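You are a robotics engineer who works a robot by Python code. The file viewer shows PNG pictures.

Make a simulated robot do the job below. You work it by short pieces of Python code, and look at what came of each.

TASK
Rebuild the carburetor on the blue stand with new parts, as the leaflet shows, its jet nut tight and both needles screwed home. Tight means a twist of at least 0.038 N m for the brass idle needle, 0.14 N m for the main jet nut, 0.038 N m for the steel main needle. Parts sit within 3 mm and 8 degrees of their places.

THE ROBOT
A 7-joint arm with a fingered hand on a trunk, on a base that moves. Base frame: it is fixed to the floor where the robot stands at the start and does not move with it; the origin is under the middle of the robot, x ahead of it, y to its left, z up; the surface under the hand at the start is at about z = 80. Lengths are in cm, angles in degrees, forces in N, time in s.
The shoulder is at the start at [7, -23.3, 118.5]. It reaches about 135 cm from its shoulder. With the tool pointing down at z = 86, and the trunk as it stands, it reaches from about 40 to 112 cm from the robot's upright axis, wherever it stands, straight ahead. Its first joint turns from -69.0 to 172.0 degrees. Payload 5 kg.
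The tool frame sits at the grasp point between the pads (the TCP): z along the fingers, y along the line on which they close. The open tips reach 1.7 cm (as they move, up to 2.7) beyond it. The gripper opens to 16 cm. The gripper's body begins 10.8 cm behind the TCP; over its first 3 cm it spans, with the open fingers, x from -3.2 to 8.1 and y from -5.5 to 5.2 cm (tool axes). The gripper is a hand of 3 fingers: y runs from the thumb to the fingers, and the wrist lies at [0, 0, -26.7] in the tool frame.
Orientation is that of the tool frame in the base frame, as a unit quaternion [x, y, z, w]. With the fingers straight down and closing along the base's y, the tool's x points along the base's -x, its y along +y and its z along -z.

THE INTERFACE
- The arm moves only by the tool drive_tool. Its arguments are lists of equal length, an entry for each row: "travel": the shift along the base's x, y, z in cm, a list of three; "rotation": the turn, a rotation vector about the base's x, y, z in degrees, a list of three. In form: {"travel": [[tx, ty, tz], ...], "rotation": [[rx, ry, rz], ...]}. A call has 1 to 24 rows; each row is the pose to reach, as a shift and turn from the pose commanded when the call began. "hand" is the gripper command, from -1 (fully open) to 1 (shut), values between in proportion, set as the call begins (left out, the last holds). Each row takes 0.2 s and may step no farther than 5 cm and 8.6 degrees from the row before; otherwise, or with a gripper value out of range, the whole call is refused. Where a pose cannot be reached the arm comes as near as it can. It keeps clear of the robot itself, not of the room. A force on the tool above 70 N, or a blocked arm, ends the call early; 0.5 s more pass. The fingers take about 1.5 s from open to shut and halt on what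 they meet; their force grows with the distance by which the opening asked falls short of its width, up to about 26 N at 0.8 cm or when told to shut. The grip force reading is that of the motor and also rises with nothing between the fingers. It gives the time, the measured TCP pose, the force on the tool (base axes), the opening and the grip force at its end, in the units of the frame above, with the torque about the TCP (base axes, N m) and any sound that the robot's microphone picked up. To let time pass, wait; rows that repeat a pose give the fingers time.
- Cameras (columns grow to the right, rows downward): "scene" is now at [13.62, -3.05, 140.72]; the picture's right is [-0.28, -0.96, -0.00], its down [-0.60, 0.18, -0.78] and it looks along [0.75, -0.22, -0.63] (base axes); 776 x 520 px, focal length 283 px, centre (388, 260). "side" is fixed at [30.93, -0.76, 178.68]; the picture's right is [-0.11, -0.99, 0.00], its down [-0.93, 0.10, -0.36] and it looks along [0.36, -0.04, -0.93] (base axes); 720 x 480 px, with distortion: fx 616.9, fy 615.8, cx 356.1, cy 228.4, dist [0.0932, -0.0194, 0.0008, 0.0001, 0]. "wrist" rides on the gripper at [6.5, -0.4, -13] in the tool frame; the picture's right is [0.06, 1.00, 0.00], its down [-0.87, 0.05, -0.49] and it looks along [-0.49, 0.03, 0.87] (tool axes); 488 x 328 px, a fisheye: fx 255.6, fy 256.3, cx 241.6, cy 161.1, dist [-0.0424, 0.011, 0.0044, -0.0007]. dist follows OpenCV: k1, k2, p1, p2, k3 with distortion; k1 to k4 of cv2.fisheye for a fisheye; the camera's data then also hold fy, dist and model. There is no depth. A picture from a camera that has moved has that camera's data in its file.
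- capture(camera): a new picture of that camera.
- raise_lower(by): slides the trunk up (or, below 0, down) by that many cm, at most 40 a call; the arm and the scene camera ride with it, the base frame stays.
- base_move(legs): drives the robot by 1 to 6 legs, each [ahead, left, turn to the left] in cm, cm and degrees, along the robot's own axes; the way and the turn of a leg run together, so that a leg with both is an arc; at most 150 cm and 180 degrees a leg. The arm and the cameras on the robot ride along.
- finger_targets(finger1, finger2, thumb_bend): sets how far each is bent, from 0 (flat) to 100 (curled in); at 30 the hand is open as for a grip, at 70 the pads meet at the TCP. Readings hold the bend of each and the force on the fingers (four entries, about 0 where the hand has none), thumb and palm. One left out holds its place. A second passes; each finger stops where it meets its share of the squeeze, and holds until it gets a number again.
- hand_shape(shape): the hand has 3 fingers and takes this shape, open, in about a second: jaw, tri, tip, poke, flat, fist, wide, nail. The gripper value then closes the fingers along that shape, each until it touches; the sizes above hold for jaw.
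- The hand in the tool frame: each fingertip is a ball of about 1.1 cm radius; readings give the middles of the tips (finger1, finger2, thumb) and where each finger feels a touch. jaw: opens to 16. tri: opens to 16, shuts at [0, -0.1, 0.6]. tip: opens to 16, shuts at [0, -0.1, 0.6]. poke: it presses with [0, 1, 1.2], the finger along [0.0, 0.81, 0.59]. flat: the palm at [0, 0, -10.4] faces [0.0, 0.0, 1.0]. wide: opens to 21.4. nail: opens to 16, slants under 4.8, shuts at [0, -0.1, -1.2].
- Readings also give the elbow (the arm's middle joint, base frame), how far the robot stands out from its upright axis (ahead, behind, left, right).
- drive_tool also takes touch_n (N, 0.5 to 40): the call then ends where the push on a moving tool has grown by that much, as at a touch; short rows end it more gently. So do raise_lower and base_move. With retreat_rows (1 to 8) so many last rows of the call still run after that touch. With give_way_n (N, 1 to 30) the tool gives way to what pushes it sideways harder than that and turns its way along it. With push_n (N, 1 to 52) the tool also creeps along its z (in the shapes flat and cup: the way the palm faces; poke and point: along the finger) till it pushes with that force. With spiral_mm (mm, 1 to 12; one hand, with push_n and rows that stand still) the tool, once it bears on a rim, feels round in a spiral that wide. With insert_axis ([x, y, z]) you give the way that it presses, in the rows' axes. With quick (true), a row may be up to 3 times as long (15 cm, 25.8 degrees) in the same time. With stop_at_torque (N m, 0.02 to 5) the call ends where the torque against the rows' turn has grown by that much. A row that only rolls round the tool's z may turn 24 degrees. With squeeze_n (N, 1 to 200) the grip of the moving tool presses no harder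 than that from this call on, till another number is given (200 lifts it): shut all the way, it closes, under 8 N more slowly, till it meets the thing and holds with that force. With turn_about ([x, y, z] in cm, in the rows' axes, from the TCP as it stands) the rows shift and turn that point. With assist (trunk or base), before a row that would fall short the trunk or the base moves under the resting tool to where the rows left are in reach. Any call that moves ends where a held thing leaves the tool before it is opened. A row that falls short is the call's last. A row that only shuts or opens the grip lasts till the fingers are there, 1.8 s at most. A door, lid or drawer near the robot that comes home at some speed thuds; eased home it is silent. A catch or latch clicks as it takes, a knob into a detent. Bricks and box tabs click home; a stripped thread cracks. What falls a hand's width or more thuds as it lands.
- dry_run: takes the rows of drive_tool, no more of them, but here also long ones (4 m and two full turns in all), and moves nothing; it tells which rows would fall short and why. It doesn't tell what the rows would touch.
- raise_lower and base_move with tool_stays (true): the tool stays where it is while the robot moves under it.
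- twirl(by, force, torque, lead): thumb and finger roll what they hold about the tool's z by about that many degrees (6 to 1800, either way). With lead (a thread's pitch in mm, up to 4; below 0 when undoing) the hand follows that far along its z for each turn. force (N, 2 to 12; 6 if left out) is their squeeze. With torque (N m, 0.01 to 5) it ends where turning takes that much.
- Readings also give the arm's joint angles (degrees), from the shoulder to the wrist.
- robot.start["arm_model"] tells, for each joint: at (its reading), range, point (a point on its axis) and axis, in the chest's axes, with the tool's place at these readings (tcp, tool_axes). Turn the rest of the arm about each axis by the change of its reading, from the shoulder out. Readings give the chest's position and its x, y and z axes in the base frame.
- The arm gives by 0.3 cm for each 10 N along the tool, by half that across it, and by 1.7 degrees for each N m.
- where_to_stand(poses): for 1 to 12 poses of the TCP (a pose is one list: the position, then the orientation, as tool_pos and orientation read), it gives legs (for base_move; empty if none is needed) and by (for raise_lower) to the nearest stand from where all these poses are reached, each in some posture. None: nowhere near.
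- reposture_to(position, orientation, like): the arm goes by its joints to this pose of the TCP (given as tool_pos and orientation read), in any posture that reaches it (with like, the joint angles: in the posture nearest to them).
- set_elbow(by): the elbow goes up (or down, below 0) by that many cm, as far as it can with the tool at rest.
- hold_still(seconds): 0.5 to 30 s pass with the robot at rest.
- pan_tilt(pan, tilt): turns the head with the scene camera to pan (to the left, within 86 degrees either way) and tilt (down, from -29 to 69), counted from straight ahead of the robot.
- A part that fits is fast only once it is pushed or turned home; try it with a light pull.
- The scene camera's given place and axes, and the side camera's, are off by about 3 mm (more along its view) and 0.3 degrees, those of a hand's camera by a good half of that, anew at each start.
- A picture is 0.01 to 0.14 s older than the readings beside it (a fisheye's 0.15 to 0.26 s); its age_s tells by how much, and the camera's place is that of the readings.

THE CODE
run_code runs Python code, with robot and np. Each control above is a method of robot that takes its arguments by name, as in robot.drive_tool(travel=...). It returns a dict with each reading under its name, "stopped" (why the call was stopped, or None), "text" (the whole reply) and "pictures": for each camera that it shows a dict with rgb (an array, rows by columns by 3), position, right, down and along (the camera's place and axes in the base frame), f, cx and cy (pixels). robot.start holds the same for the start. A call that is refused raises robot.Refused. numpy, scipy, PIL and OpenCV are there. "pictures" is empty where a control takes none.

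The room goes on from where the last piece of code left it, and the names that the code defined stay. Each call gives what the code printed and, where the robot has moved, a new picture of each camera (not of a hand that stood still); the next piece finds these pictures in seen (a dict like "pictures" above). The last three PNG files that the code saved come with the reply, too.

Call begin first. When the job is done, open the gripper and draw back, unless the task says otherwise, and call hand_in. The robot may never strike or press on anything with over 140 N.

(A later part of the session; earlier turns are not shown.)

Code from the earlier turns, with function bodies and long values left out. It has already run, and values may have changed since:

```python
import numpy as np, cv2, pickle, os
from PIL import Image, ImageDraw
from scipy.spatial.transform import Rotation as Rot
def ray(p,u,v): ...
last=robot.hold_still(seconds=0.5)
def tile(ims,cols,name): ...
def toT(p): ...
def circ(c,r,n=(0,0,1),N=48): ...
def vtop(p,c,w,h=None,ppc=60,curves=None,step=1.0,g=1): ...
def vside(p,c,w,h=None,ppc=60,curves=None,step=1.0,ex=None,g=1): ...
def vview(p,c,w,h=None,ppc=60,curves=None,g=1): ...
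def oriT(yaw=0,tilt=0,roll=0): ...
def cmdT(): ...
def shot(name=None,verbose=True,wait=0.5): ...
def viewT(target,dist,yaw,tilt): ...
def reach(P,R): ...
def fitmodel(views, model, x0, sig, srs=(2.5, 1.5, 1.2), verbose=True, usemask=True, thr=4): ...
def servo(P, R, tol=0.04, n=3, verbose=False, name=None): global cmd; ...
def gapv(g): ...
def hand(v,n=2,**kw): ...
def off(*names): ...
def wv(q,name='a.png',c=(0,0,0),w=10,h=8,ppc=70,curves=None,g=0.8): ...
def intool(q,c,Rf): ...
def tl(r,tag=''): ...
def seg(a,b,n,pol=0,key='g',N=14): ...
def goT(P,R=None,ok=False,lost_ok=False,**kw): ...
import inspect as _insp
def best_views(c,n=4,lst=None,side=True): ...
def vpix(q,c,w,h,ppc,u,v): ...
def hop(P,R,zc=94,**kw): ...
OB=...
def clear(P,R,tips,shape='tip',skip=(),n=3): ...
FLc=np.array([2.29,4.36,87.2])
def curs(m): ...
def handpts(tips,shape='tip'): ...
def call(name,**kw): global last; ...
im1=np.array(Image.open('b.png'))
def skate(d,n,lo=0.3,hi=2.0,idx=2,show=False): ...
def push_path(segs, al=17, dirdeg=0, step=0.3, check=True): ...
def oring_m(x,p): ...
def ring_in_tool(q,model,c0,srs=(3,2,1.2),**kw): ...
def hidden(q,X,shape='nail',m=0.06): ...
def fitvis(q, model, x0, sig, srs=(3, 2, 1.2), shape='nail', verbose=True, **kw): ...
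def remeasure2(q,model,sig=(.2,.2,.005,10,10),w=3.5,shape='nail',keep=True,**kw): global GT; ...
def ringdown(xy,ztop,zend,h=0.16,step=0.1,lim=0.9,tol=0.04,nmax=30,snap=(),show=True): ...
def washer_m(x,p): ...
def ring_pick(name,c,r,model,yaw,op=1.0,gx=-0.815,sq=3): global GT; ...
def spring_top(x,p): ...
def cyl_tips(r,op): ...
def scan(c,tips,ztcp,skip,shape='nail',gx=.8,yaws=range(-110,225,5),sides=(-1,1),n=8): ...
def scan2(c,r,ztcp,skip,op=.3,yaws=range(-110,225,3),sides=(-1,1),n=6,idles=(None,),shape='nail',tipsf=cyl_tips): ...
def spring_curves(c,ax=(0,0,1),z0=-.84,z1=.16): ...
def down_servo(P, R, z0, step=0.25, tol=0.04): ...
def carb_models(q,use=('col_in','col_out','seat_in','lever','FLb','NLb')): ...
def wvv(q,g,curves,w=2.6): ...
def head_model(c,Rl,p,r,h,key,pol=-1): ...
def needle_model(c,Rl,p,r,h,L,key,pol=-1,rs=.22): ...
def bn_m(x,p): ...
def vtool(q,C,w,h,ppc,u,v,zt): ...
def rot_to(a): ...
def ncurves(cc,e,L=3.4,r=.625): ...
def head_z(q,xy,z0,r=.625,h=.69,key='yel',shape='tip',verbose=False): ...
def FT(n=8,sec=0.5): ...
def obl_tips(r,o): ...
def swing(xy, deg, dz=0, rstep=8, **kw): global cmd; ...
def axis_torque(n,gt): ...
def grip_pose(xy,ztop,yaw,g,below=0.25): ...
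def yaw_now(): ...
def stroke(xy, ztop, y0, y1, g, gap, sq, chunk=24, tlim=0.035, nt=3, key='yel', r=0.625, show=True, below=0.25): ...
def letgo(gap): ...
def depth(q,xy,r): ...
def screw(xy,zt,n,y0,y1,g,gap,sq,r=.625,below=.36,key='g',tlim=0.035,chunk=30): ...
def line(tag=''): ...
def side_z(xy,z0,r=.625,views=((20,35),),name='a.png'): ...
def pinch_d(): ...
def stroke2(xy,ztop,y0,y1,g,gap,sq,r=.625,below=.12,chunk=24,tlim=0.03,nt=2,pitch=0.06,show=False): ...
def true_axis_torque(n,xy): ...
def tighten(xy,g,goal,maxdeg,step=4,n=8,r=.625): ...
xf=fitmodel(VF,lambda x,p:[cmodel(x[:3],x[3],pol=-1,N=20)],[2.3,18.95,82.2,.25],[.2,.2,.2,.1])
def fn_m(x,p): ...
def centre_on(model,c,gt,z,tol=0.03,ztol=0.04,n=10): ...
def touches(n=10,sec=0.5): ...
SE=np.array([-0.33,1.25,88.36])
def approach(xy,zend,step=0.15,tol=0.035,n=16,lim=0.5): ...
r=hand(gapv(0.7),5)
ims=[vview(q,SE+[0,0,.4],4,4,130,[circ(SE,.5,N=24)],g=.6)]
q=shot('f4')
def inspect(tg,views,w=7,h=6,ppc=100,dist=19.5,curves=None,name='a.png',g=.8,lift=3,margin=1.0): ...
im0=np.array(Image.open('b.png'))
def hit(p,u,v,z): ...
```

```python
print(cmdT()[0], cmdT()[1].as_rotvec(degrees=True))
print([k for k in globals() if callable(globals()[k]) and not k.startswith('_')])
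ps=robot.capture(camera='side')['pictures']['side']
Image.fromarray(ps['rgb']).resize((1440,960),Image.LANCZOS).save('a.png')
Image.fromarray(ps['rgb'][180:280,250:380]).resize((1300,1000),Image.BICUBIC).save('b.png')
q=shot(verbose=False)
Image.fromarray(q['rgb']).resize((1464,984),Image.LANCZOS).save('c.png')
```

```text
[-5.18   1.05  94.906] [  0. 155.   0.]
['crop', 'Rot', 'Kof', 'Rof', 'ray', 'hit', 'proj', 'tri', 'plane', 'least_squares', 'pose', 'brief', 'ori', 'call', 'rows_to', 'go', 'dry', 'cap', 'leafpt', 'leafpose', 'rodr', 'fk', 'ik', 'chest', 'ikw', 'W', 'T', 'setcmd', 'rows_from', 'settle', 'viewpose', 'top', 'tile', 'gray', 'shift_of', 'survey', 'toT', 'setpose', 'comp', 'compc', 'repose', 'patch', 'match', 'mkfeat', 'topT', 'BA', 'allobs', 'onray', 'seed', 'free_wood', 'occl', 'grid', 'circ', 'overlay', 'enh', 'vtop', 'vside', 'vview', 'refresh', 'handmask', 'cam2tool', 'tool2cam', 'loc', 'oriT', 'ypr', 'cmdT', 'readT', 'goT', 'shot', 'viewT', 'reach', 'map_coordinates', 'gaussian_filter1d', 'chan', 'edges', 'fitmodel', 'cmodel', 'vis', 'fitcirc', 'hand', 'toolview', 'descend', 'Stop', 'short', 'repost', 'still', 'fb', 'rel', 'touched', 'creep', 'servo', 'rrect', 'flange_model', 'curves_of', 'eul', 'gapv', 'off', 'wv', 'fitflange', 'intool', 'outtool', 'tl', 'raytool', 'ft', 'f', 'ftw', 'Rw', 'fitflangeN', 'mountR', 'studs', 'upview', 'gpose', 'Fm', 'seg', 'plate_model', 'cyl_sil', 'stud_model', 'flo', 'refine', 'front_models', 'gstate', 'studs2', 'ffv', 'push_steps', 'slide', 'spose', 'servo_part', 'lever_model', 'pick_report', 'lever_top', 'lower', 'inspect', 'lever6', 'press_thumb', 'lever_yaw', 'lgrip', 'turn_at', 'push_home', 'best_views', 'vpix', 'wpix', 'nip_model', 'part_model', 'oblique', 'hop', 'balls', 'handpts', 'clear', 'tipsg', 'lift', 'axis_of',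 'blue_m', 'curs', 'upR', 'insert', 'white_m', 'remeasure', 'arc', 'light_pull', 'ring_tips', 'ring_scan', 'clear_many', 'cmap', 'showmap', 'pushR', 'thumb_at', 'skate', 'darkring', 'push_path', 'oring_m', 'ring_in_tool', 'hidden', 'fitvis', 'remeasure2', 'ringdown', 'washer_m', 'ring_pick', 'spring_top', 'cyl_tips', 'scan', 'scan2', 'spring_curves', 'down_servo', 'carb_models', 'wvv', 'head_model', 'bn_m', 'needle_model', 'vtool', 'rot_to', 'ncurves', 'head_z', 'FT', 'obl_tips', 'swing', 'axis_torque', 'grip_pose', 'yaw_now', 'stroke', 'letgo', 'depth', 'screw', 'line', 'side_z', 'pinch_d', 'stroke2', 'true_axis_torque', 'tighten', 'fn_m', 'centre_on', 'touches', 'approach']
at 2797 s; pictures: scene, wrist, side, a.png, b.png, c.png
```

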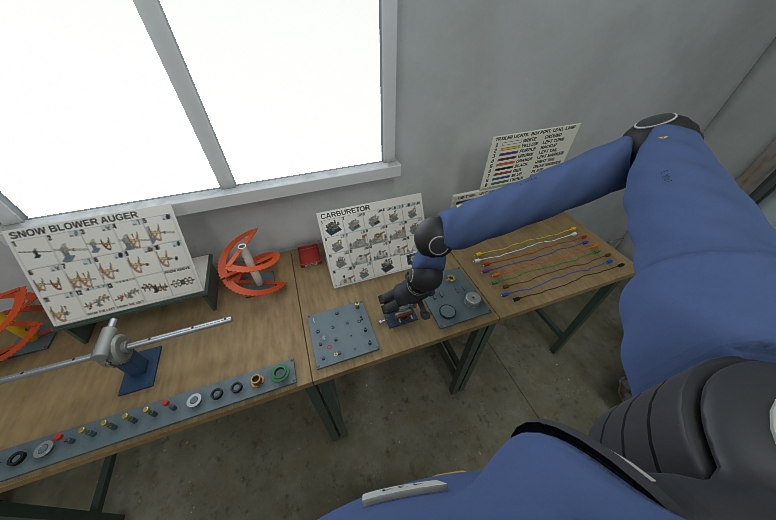

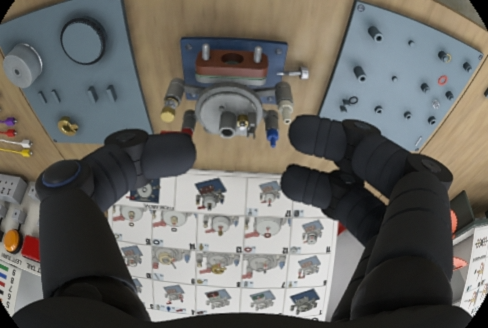

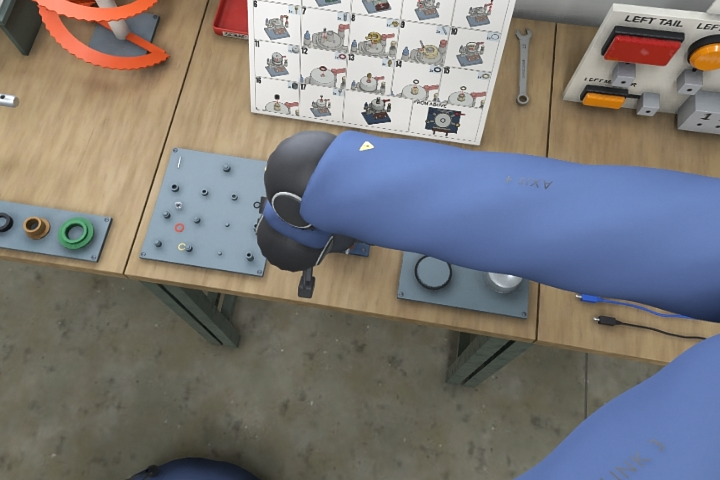

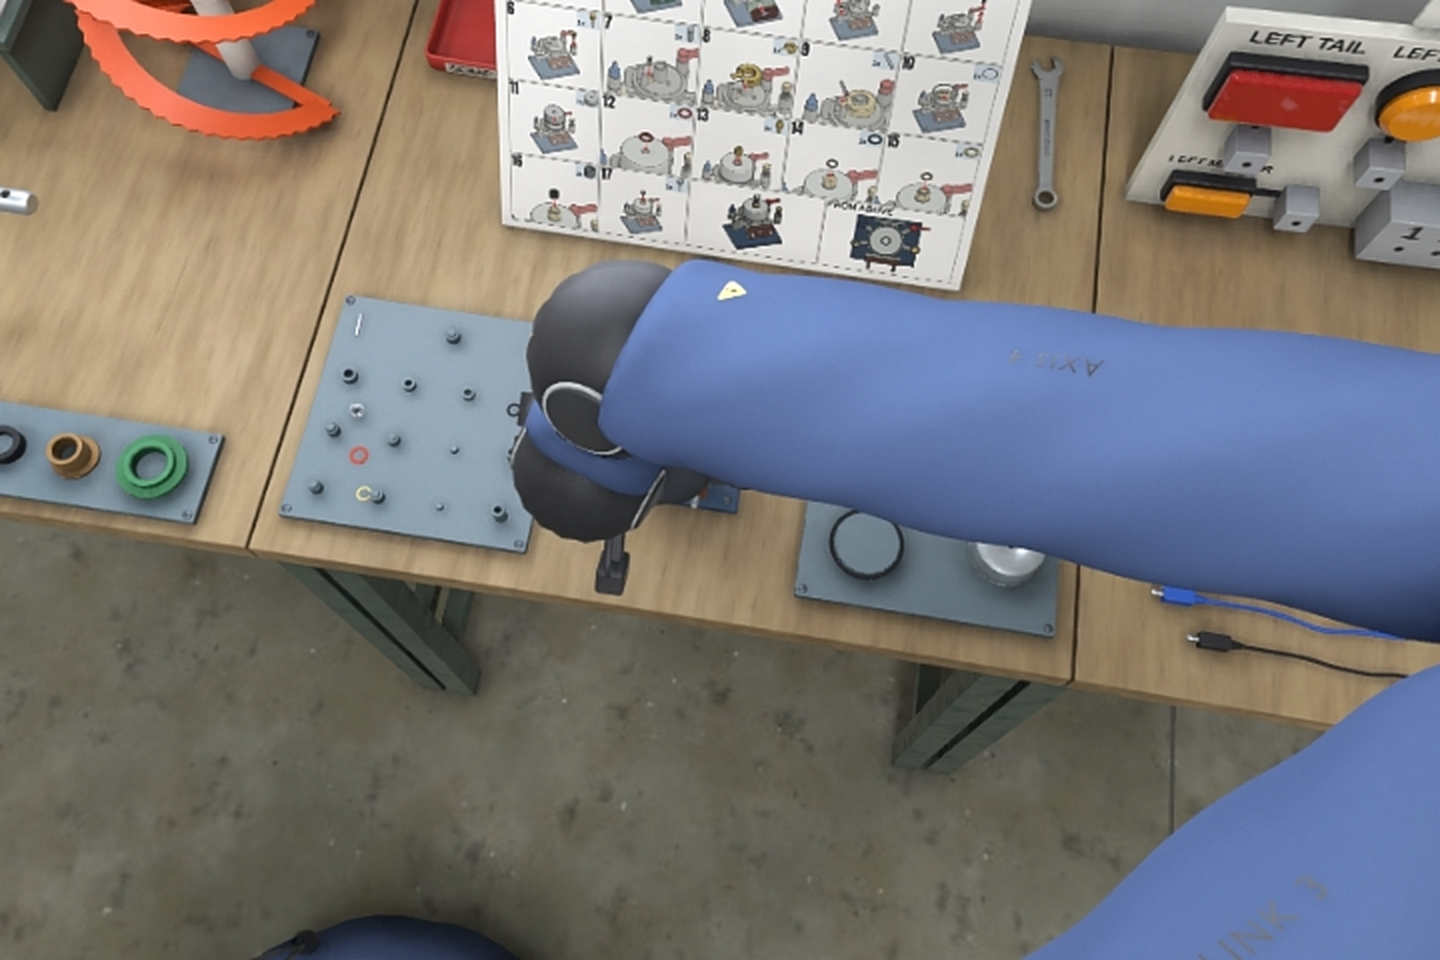

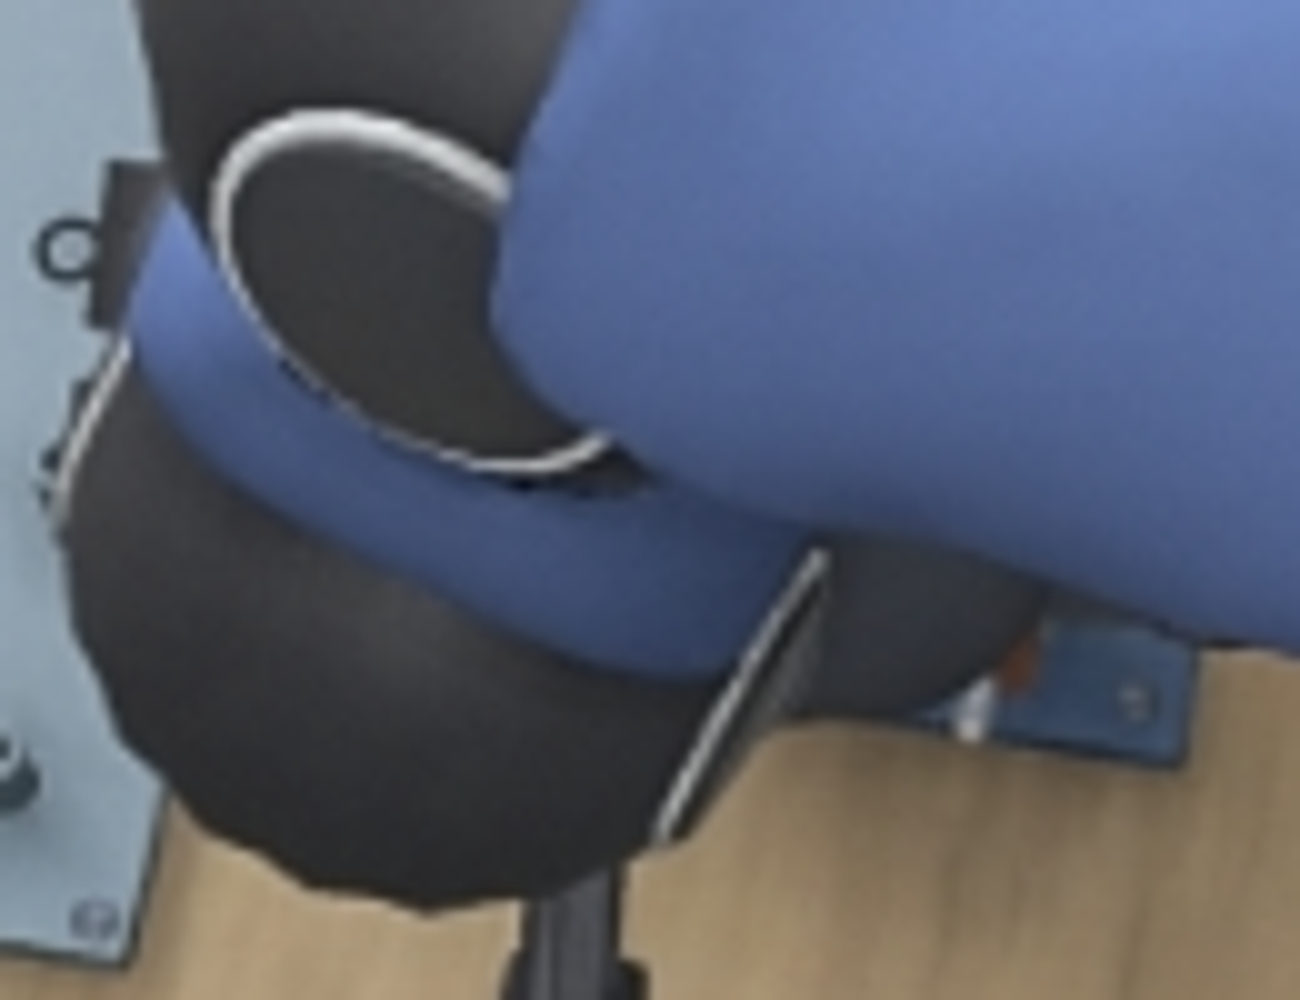

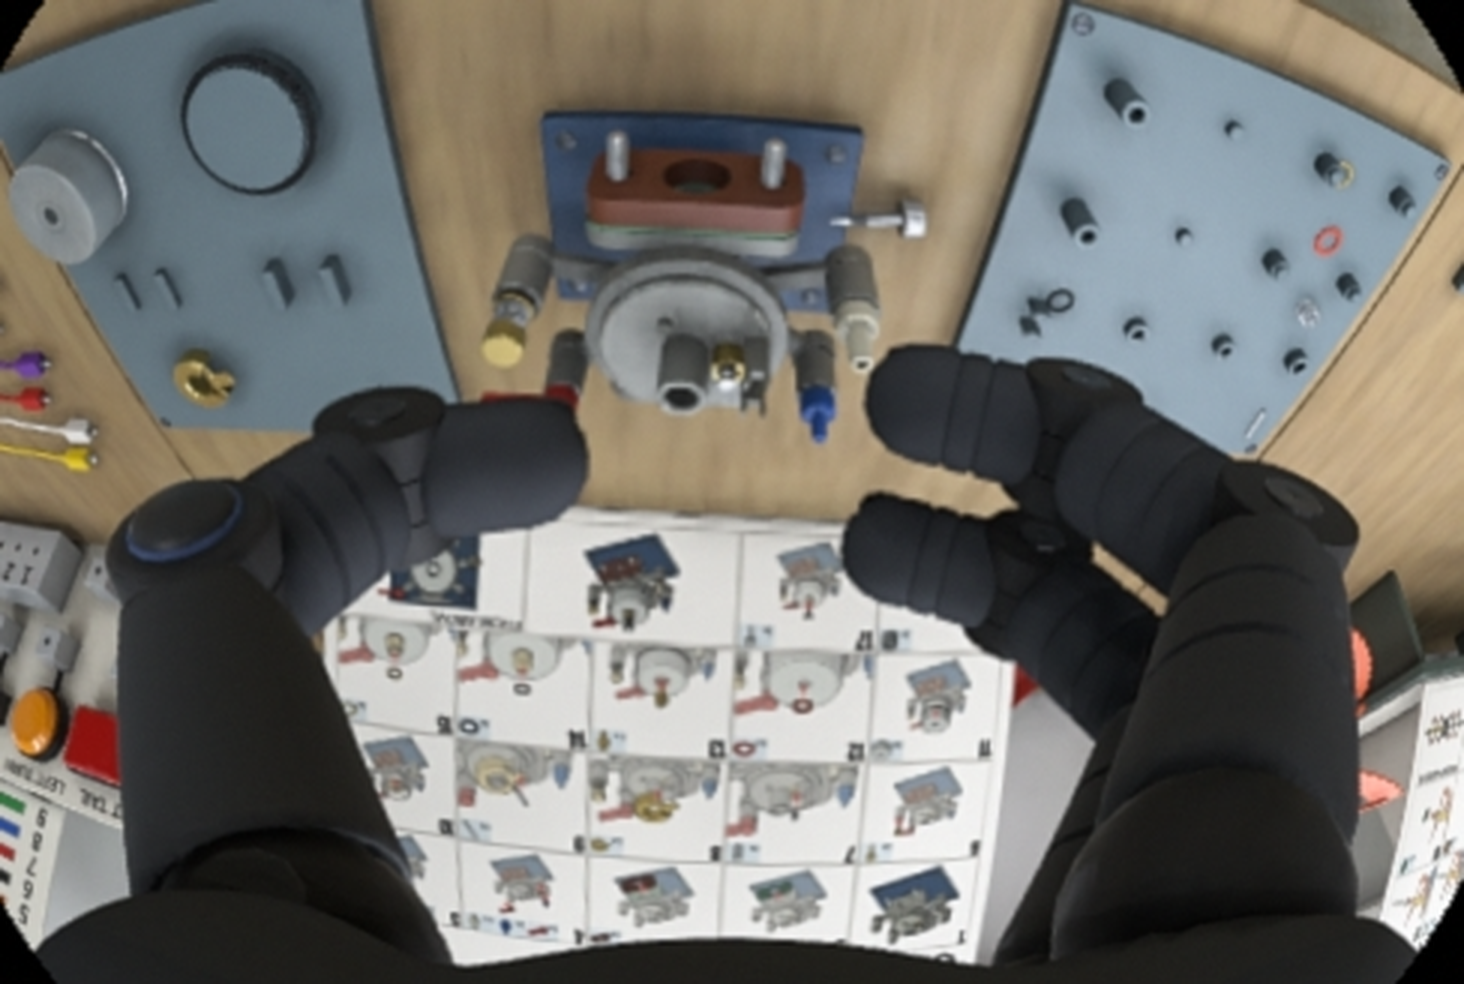

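```python
for u,v in [(835/3,221/3),(912/3,219/3)]: print(hit(q,u,v,80.6))
```

```text
[-0.597  5.016 80.6  ]
[-1.076  7.848 80.6  ]
at 2797 s; pictures: none, as the robot has not moved
```

```python
OB['SNhead']=(-1.07,7.85,0.85,81.5); OB['SNsh']=(-0.8,6.3,0.6,81.0)
qs_sn=inspect(np.array([-0.9,6.6,80.7]),[(0,25),(-40,10),(-80,0)],w=6,h=6,ppc=90,dist=19.5)
for q in qs_sn: print(q['true'][0],q['position'],q['nf'])
```

```text
[-6.618  6.369 83.753] [-17.777   6.081  92.78 ] 31
[-3.782  8.826 84.103] [-10.412  13.993  95.741] 20
[-1.67   9.614 84.686] [-3.004 15.737 97.601] 18
at 2810 s; pictures: scene, wrist, side, a.png
```

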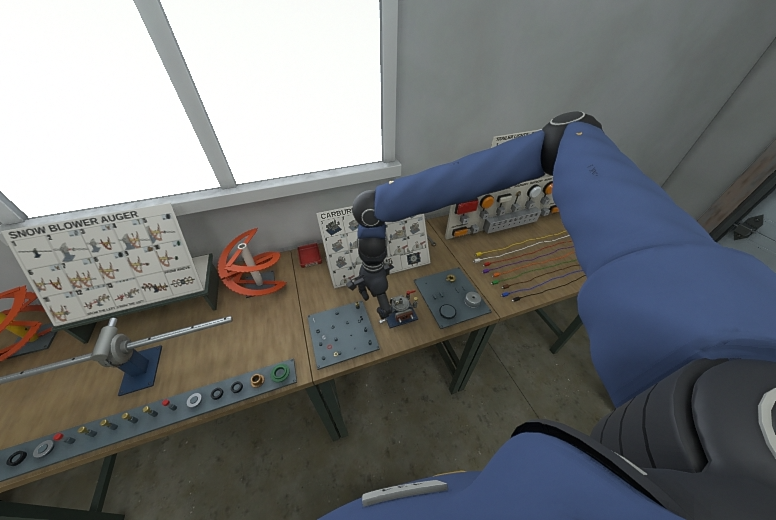

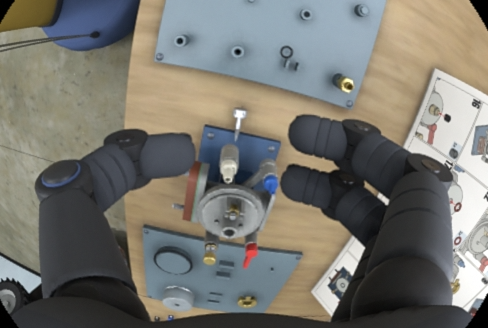

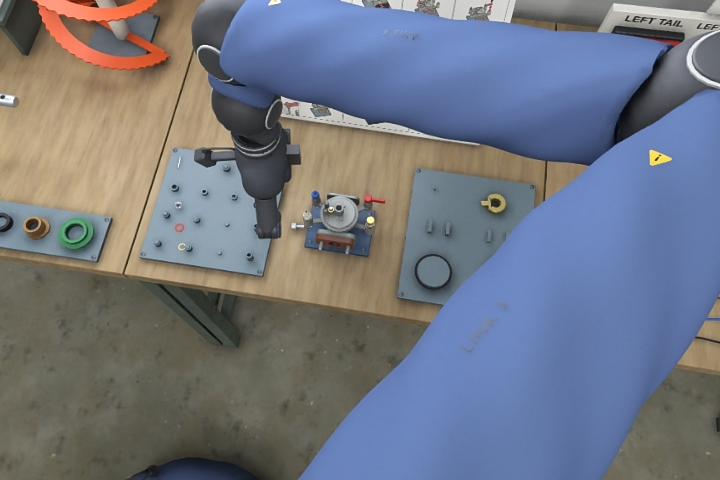

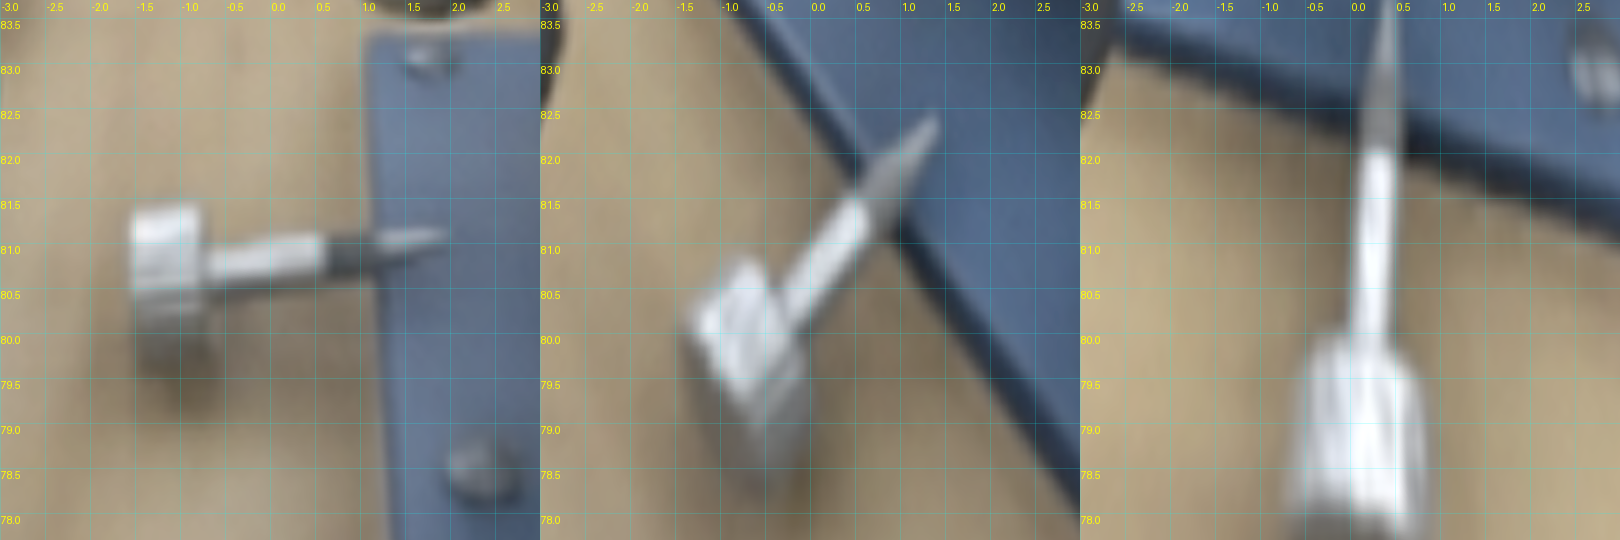

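```python
C_=np.array([-0.9,6.6,80.7])
ims=[vview(q,C_,5,5,100,None,g=1.0) for q in qs_sn]
tile(ims,3,'a.png')
```

```text
(q, c, w, h, ppc, u, v)
at 2810 s; pictures: a.png
```

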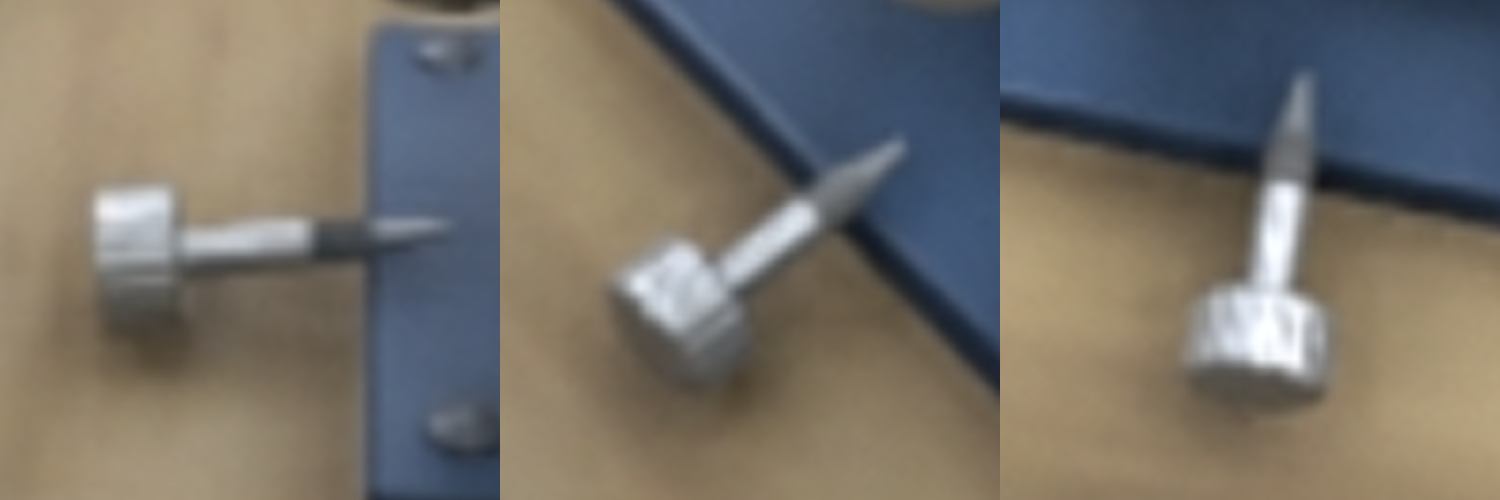

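```python
def tri_v(qs,C,w,ppc,uvs):
    A=np.zeros((3,3)); b=np.zeros(3)
    for q_,(u,v) in zip(qs,uvs):
        X=vpix(q_,C,w,w,ppc,u,v); o=np.array(q_['position']); d=(X-o)/np.linalg.norm(X-o); M=np.eye(3)-np.outer(d,d); A+=M; b+=M@o
    return np.linalg.solve(A,b)
SNtip=tri_v(qs_sn,C_,5,100,[(452,225),(406,137),(307,70)]); SNtop=tri_v(qs_sn,C_,5,100,[(97,262),(160,333),(256,380)])
print(SNtip,SNtop,np.linalg.norm(SNtip-SNtop))
FLc=np.array([8.05,-25.3,81.6])
qs_f=inspect(FLc,[(0,20),(90,20),(180,-20)],w=6,h=6,ppc=90,dist=18)
tile([vview(q,FLc,6,6,90,None,g=1.0) for q in qs_f],3,'b.png')
for q in qs_f: print(q['true'][0],q['position'],q['nf'])
```

```text
[-1.     4.661 81.195] [-1.318  8.03  80.812] 3.4058561667346186
[  4.5   -25.386  83.548] [ -5.857 -25.629  93.485] 13
[  8.118 -28.231  83.174] [  8.419 -38.577  93.121] 12
[  9.349 -25.082  84.762] [ 10.85  -24.804  99.036] 15
at 2827 s; pictures: scene, wrist, side, a.png, b.png
```

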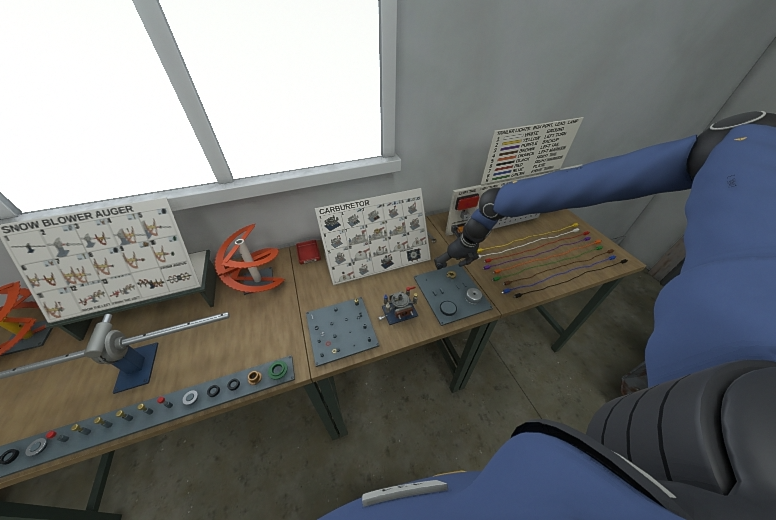

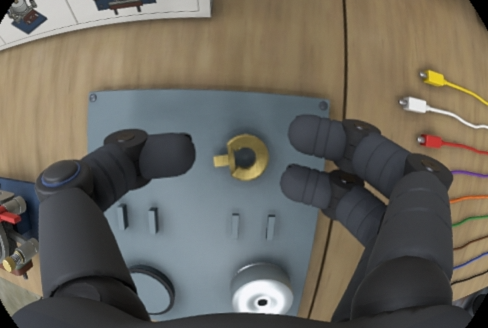

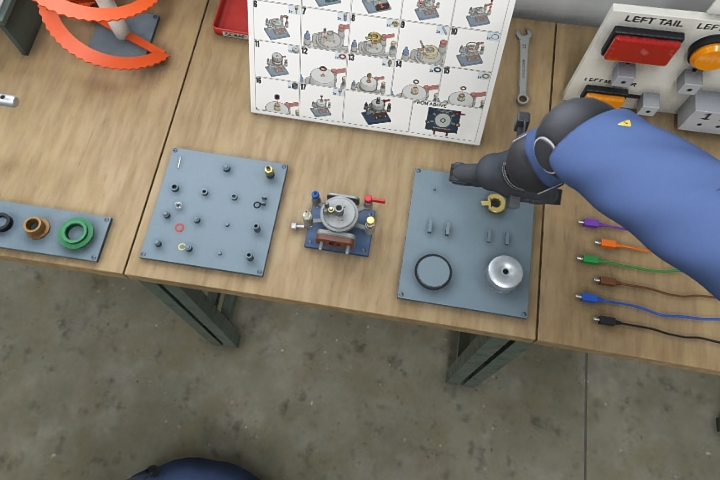

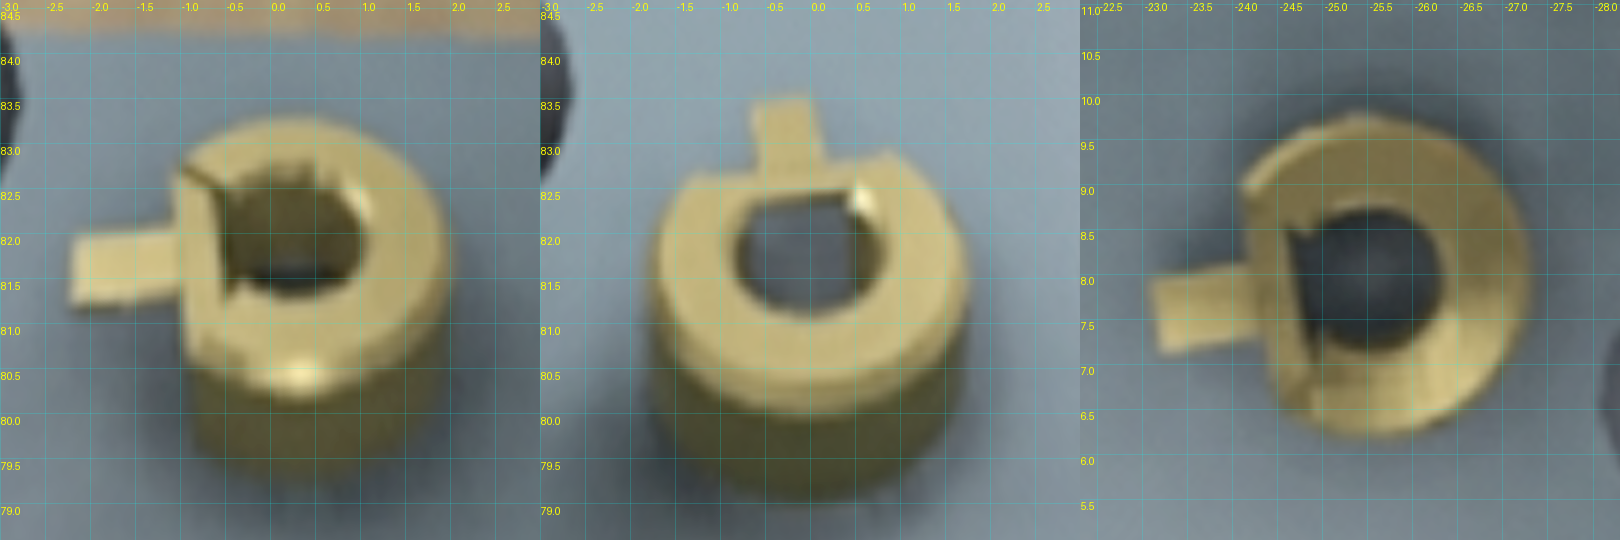

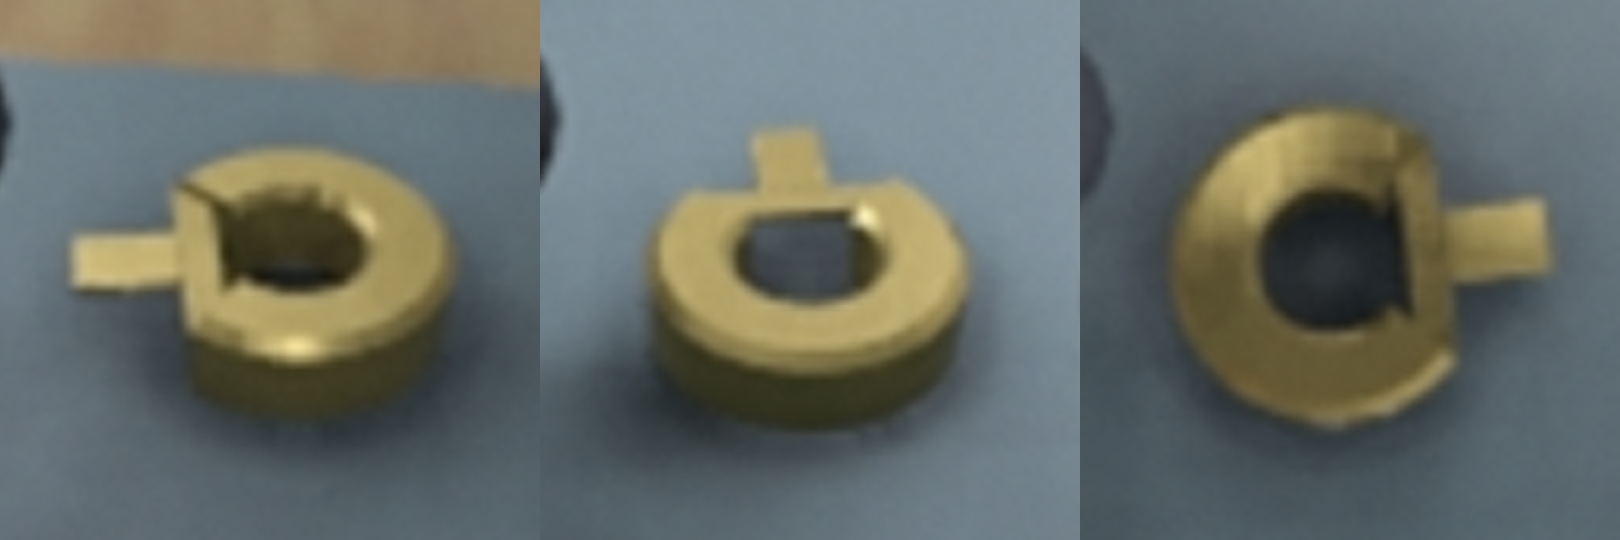

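```python
tA=tri_v(qs_f,FLc,6,90,[(72,237),(278,129),(472,272)]); tB=tri_v(qs_f,FLc,6,90,[(72,290),(212,133),(464,198)])
print(tA,tB,np.linalg.norm(tA-tB))
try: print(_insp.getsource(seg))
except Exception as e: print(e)
def farc(c,r,Rl,a0,a1,N,inward=False):
    t=np.radians(np.linspace(a0,a1,N)); Nn=Rl.apply(np.c_[np.cos(t),np.sin(t),0*t]); return np.array(c)+r*Nn,Nn
def float_curves(c,Rl,p,ro=1.77,ri=0.8,H=1.25,ch=0.15,tl_=2.42,tw=0.4,tz=0.0):
    # c: centre of the top face, Rl: float frame with x along the tab
    c=np.array(c,float); ax=Rl.apply([0,0,1]); out=[]
    v=Rl.inv().apply(p['position']-c); av=np.degrees(np.arctan2(v[1],v[0]))
    t=np.arange(52,309,6.); da=np.abs((t-av+180)%360-180)
    for sel,zz,pol in ((da>100,-ch,-1),(da<80,-H+0.03,-1)):
        idx=np.where(sel)[0]
        for r_ in np.split(idx,np.where(np.diff(idx)>1)[0]+1):
            if len(r_)>=3: out.append(farc(c+ax*zz,ro,Rl,t[r_[0]],t[r_[-1]],len(r_))+(pol,'yel'))
    X=lambda a,b:c+Rl.apply([a,b,tz])
    out.append(seg(X(1.4,tw),X(tl_-.08,tw),Rl.apply([0,1,0]),-1,'yel',8)); out.append(seg(X(1.4,-tw),X(tl_-.08,-tw),Rl.apply([0,-1,0]),-1,'yel',8))
    out.append(seg(X(tl_,-tw+.08),X(tl_,tw-.08),Rl.apply([1,0,0]),-1,'yel',6))
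    return out
def flm(x,p): return float_curves(x[:3],Rot.from_euler('z',x[3],degrees=True),p,ro=x[4],H=x[2]-80.82,ch=x[5],tl_=x[6],tw=x[7],tz=x[8])
xf=fitmodel(qs_f,flm,[8.0,-25.55,82.05,98,1.77,.15,2.42,.4,-.03],[.2,.2,.3,5,.1,.15,.2,.1,.2],srs=(3,2,1.2))
print(xf)
tile([vview(q,FLc,6,6,90,curs(flm(xf,q)),g=1.0) for q in qs_f],3,'b.png')
```

```text
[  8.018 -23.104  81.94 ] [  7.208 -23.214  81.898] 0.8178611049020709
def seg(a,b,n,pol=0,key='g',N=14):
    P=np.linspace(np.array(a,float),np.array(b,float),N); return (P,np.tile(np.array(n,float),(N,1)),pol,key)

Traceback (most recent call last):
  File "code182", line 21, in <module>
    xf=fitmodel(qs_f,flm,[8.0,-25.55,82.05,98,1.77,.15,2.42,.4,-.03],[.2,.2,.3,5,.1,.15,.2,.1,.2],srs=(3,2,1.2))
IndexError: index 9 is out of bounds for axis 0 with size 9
at 2827 s; pictures: none, as the robot has not moved
```

```python
def float_curves(c,Rl,p,ro=1.77,ri=0.8,H=1.25,ch=0.15,tl_=2.42,tw=0.4,tz=0.0,ref=None):
    # c: centre of the top face, Rl: float frame with x along the tab
    c=np.array(c,float); ax=Rl.apply([0,0,1]); out=[]
    c0,R0=ref if ref is not None else (c,Rl)
    v=R0.inv().apply(p['position']-c0); av=np.degrees(np.arctan2(v[1],v[0]))
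    t=np.arange(52,309,6.); da=np.abs((t-av+180)%360-180)
    for sel,zz,pol in ((da>100,-ch,-1),(da<80,-H+0.03,-1)):
        idx=np.where(sel)[0]
        for r_ in np.split(idx,np.where(np.diff(idx)>1)[0]+1):
            if len(r_)>=3: out.append(farc(c+ax*zz,ro,Rl,t[r_[0]],t[r_[-1]],len(r_))+(pol,'yel'))
    X=lambda a,b:c+Rl.apply([a,b,tz])
    out.append(seg(X(1.4,tw),X(tl_-.08,tw),Rl.apply([0,1,0]),-1,'yel',8)); out.append(seg(X(1.4,-tw),X(tl_-.08,-tw),Rl.apply([0,-1,0]),-1,'yel',8))
    out.append(seg(X(tl_,-tw+.08),X(tl_,tw-.08),Rl.apply([1,0,0]),-1,'yel',6))
    return out
Rz=lambda a:Rot.from_euler('z',a,degrees=True)
fref=(np.array([8.0,-25.55,82.05]),Rz(98))
def flm(x,p): return float_curves(x[:3],Rz(x[3]),p,ro=x[4],H=x[2]-80.82,ch=x[5],tl_=x[6],tw=x[7],tz=x[8],ref=fref)
xf=fitmodel(qs_f,flm,[8.0,-25.55,82.05,98,1.77,.15,2.42,.4,-.1],[.2,.2,.03,5,.1,.15,.2,.1,.2],srs=(3,2,1.2))
print(xf)
tile([vview(q,FLc,6,6,90,curs(flm(xf,q))+[circ([xf[0],xf[1],82.05],0.85)],g=1.0) for q in qs_f],3,'b.png')
```

```text
fit [  8.026 -25.534  82.053 100.128   1.682   0.005   2.4     0.407  -0.12 ] n 182 med 0.16
[  8.026 -25.534  82.053 100.128   1.682   0.005   2.4     0.407  -0.12 ]
at 2827 s; pictures: b.png
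```

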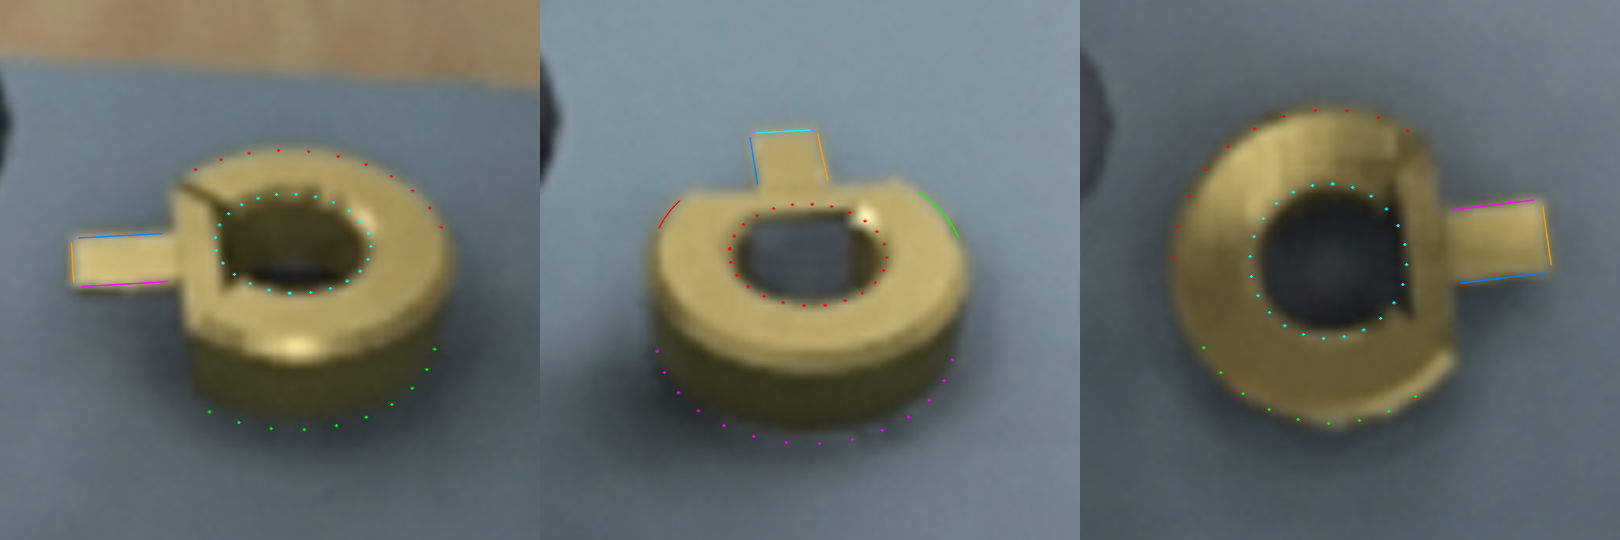

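```python
FLT=np.array([8.026,-25.534,82.05]); FLyaw=99.0
def float_m(c,Rl,p,ref):
    c=np.array(c,float); ax=Rl.apply([0,0,1]); out=[]; c0,R0=ref
    v=R0.inv().apply(p['position']-c0); av=np.degrees(np.arctan2(v[1],v[0]))
    t=np.arange(54,307,6.); da=np.abs((t-av+180)%360-180)
    for sel,zz,rr in ((da>115,-0.02,1.69),(da<70,-1.08,1.75)):
        idx=np.where(sel)[0]
        for r_ in np.split(idx,np.where(np.diff(idx)>1)[0]+1):
            if len(r_)>=3: out.append(farc(c+ax*zz,rr,Rl,t[r_[0]],t[r_[-1]],len(r_))+(-1,'yel'))
    X=lambda a,b:c+Rl.apply([a,b,-0.12]); tw=.407; tl_=2.41
    out.append(seg(X(1.4,tw),X(tl_-.08,tw),Rl.apply([0,1,0]),-1,'yel',10)); out.append(seg(X(1.4,-tw),X(tl_-.08,-tw),Rl.apply([0,-1,0]),-1,'yel',10))
    out.append(seg(X(tl_,-tw+.08),X(tl_,tw-.08),Rl.apply([1,0,0]),-1,'yel',8))
    return out
def fit_float(q,c,Rl,sig=(.25,.25,.005,5,.01,.01),**kw):
    ref=(np.array(c),Rl); mk=lambda x:Rot.from_rotvec([x[4],x[5],x[3]],degrees=True)*Rl
    x,m=fitvis(q,lambda x,p:float_m(x[:3],mk(x),p,ref),[*c,0,0,0],sig,**kw)
    return x[:3],mk(x),curs(m(x,q))
yawof=lambda Rl:float(np.degrees(np.arctan2(*Rl.apply([1,0,0])[1::-1])))
for q in qs_f:
    c,Rl,cv=fit_float(q,FLT,Rz(FLyaw)); print(c,yawof(Rl))
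R=oriT(114,0); gF=np.array([0,0.22,0]); P=np.r_[(FLT-R.apply(gF))[:2],80.75]
hand(gapv(3.9),4,squeeze_n=4); print(last['fingertips'],last['finger_gap'])
print(clear(P,R,last['fingertips'],'nail',skip=('float','ftab')),reach(P,R))
hop(P+[0,0,5],R); q=servo(P+[0,0,2.0],R,n=2,tol=0.06)
c,Rl,cv=fit_float(q,FLT,Rz(FLyaw)); print(c,yawof(Rl),intool(q,c,Rl)[0],q['nf'])
wv(q,'a.png',c=(0,0,1),w=9,h=7,ppc=100,curves=cv);
```

```text
fit [  8.077 -25.534  82.047   3.209   0.      0.001] n 64 med 0.24
[  8.077 -25.534  82.047] 102.20886073990533
  fit [  7.991 -25.413  82.048   0.514  -0.001   0.   ] n 55 med 0.14
[  7.991 -25.413  82.048] 99.51363274456746
  fit [  7.989 -25.532  82.048   0.177  -0.      0.   ] n 63 med 0.16
[  7.989 -25.532  82.048] 99.17694491156517
[[1.53, 3.04, -1.24], [-1.49, 3.11, -1.12], [0.01, -3.1, -1.3]] 3.91
[(-0.6, 'rail32', 'f2'), (-0.47, 'rail31', 'f2'), (0.07, 'rail30', 'f2')] (array([  75.,   56., -100.,   81.,  -66.,   -5.,  -89.]), np.True_, np.float64(18.0))
  fit [  7.983 -25.59   82.048   0.287  -0.     -0.   ] n 53 med 0.13
[  7.983 -25.59   82.048] 99.28737559724046 [0.041 0.262 0.744] 13
at 2837 s; pictures: scene, wrist, side, a.png
```

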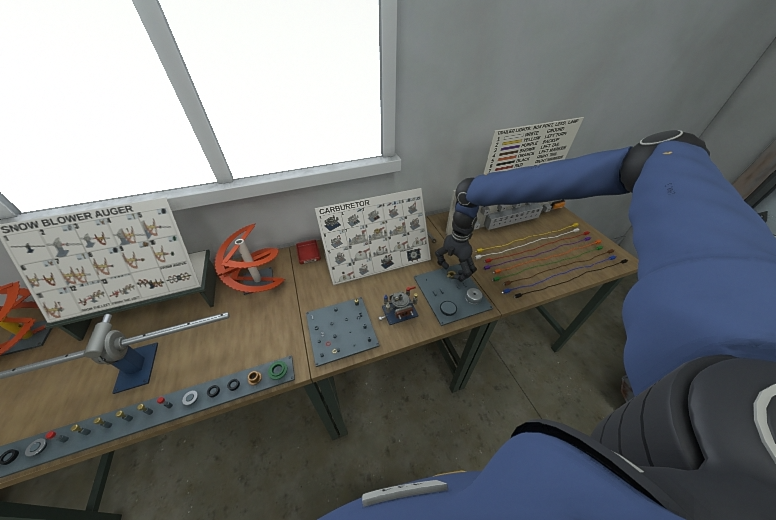

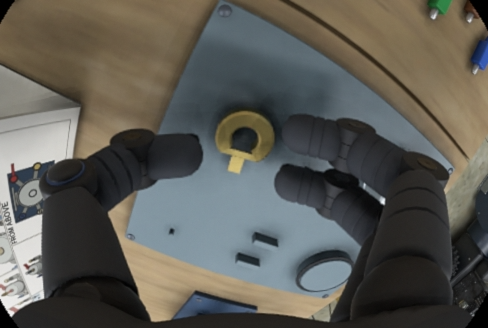

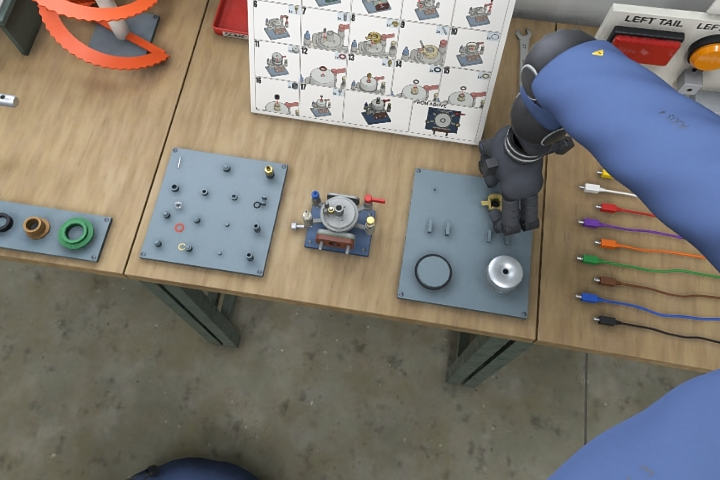

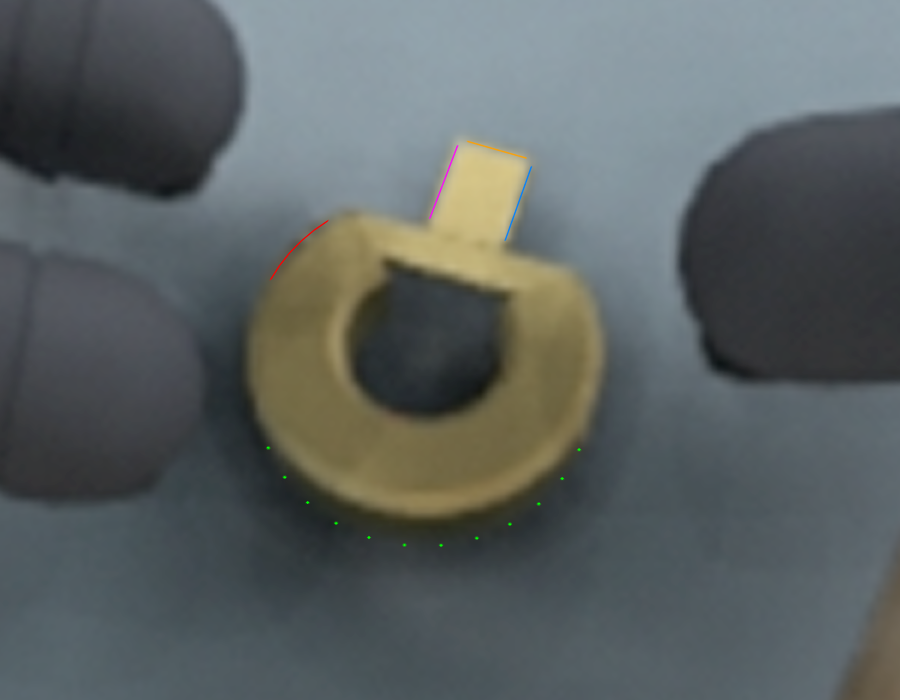

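```python
qt=qs_f[2]
ims=[vtop(qt,np.array([2.5,-25.7,z_]),6,6,90,None,step=.5) for z_ in(81.5,)]+[vside(qs_f[1],np.array([2.5,-27,81.5]),6,6,90,None,step=.5,ex=np.array([1.,0,0]))]+[vtop(qs_f[1],np.array([2.5,-25.7,81.5]),6,6,90,None,step=.5)]
tile(ims,3,'a.png')
print(best_views([2.5,-25.7,81.3]))
```

```text
[('B11', np.float64(22.4), 40, 166), ('B6', np.float64(27.1), 46, 154), ('B7', np.float64(25.8), 49, -177), ('B12', np.float64(24.4), 54, 108), ('B4', np.float64(23.8), 56, 18), ('B2', np.float64(18.1), 57, -84), ('B9', np.float64(22.3), 62, 130), ('B1', np.float64(21.7), 63, -102), ('B5', np.float64(21.7), 64, -159), ('B8', np.float64(20.8), 71, -172), ('B3', np.float64(20.1), 76, 57), ('B10', np.float64(22.5), 78, 114), ('B0', np.float64(19.6), 83, -162)]
at 2837 s; pictures: a.png
```

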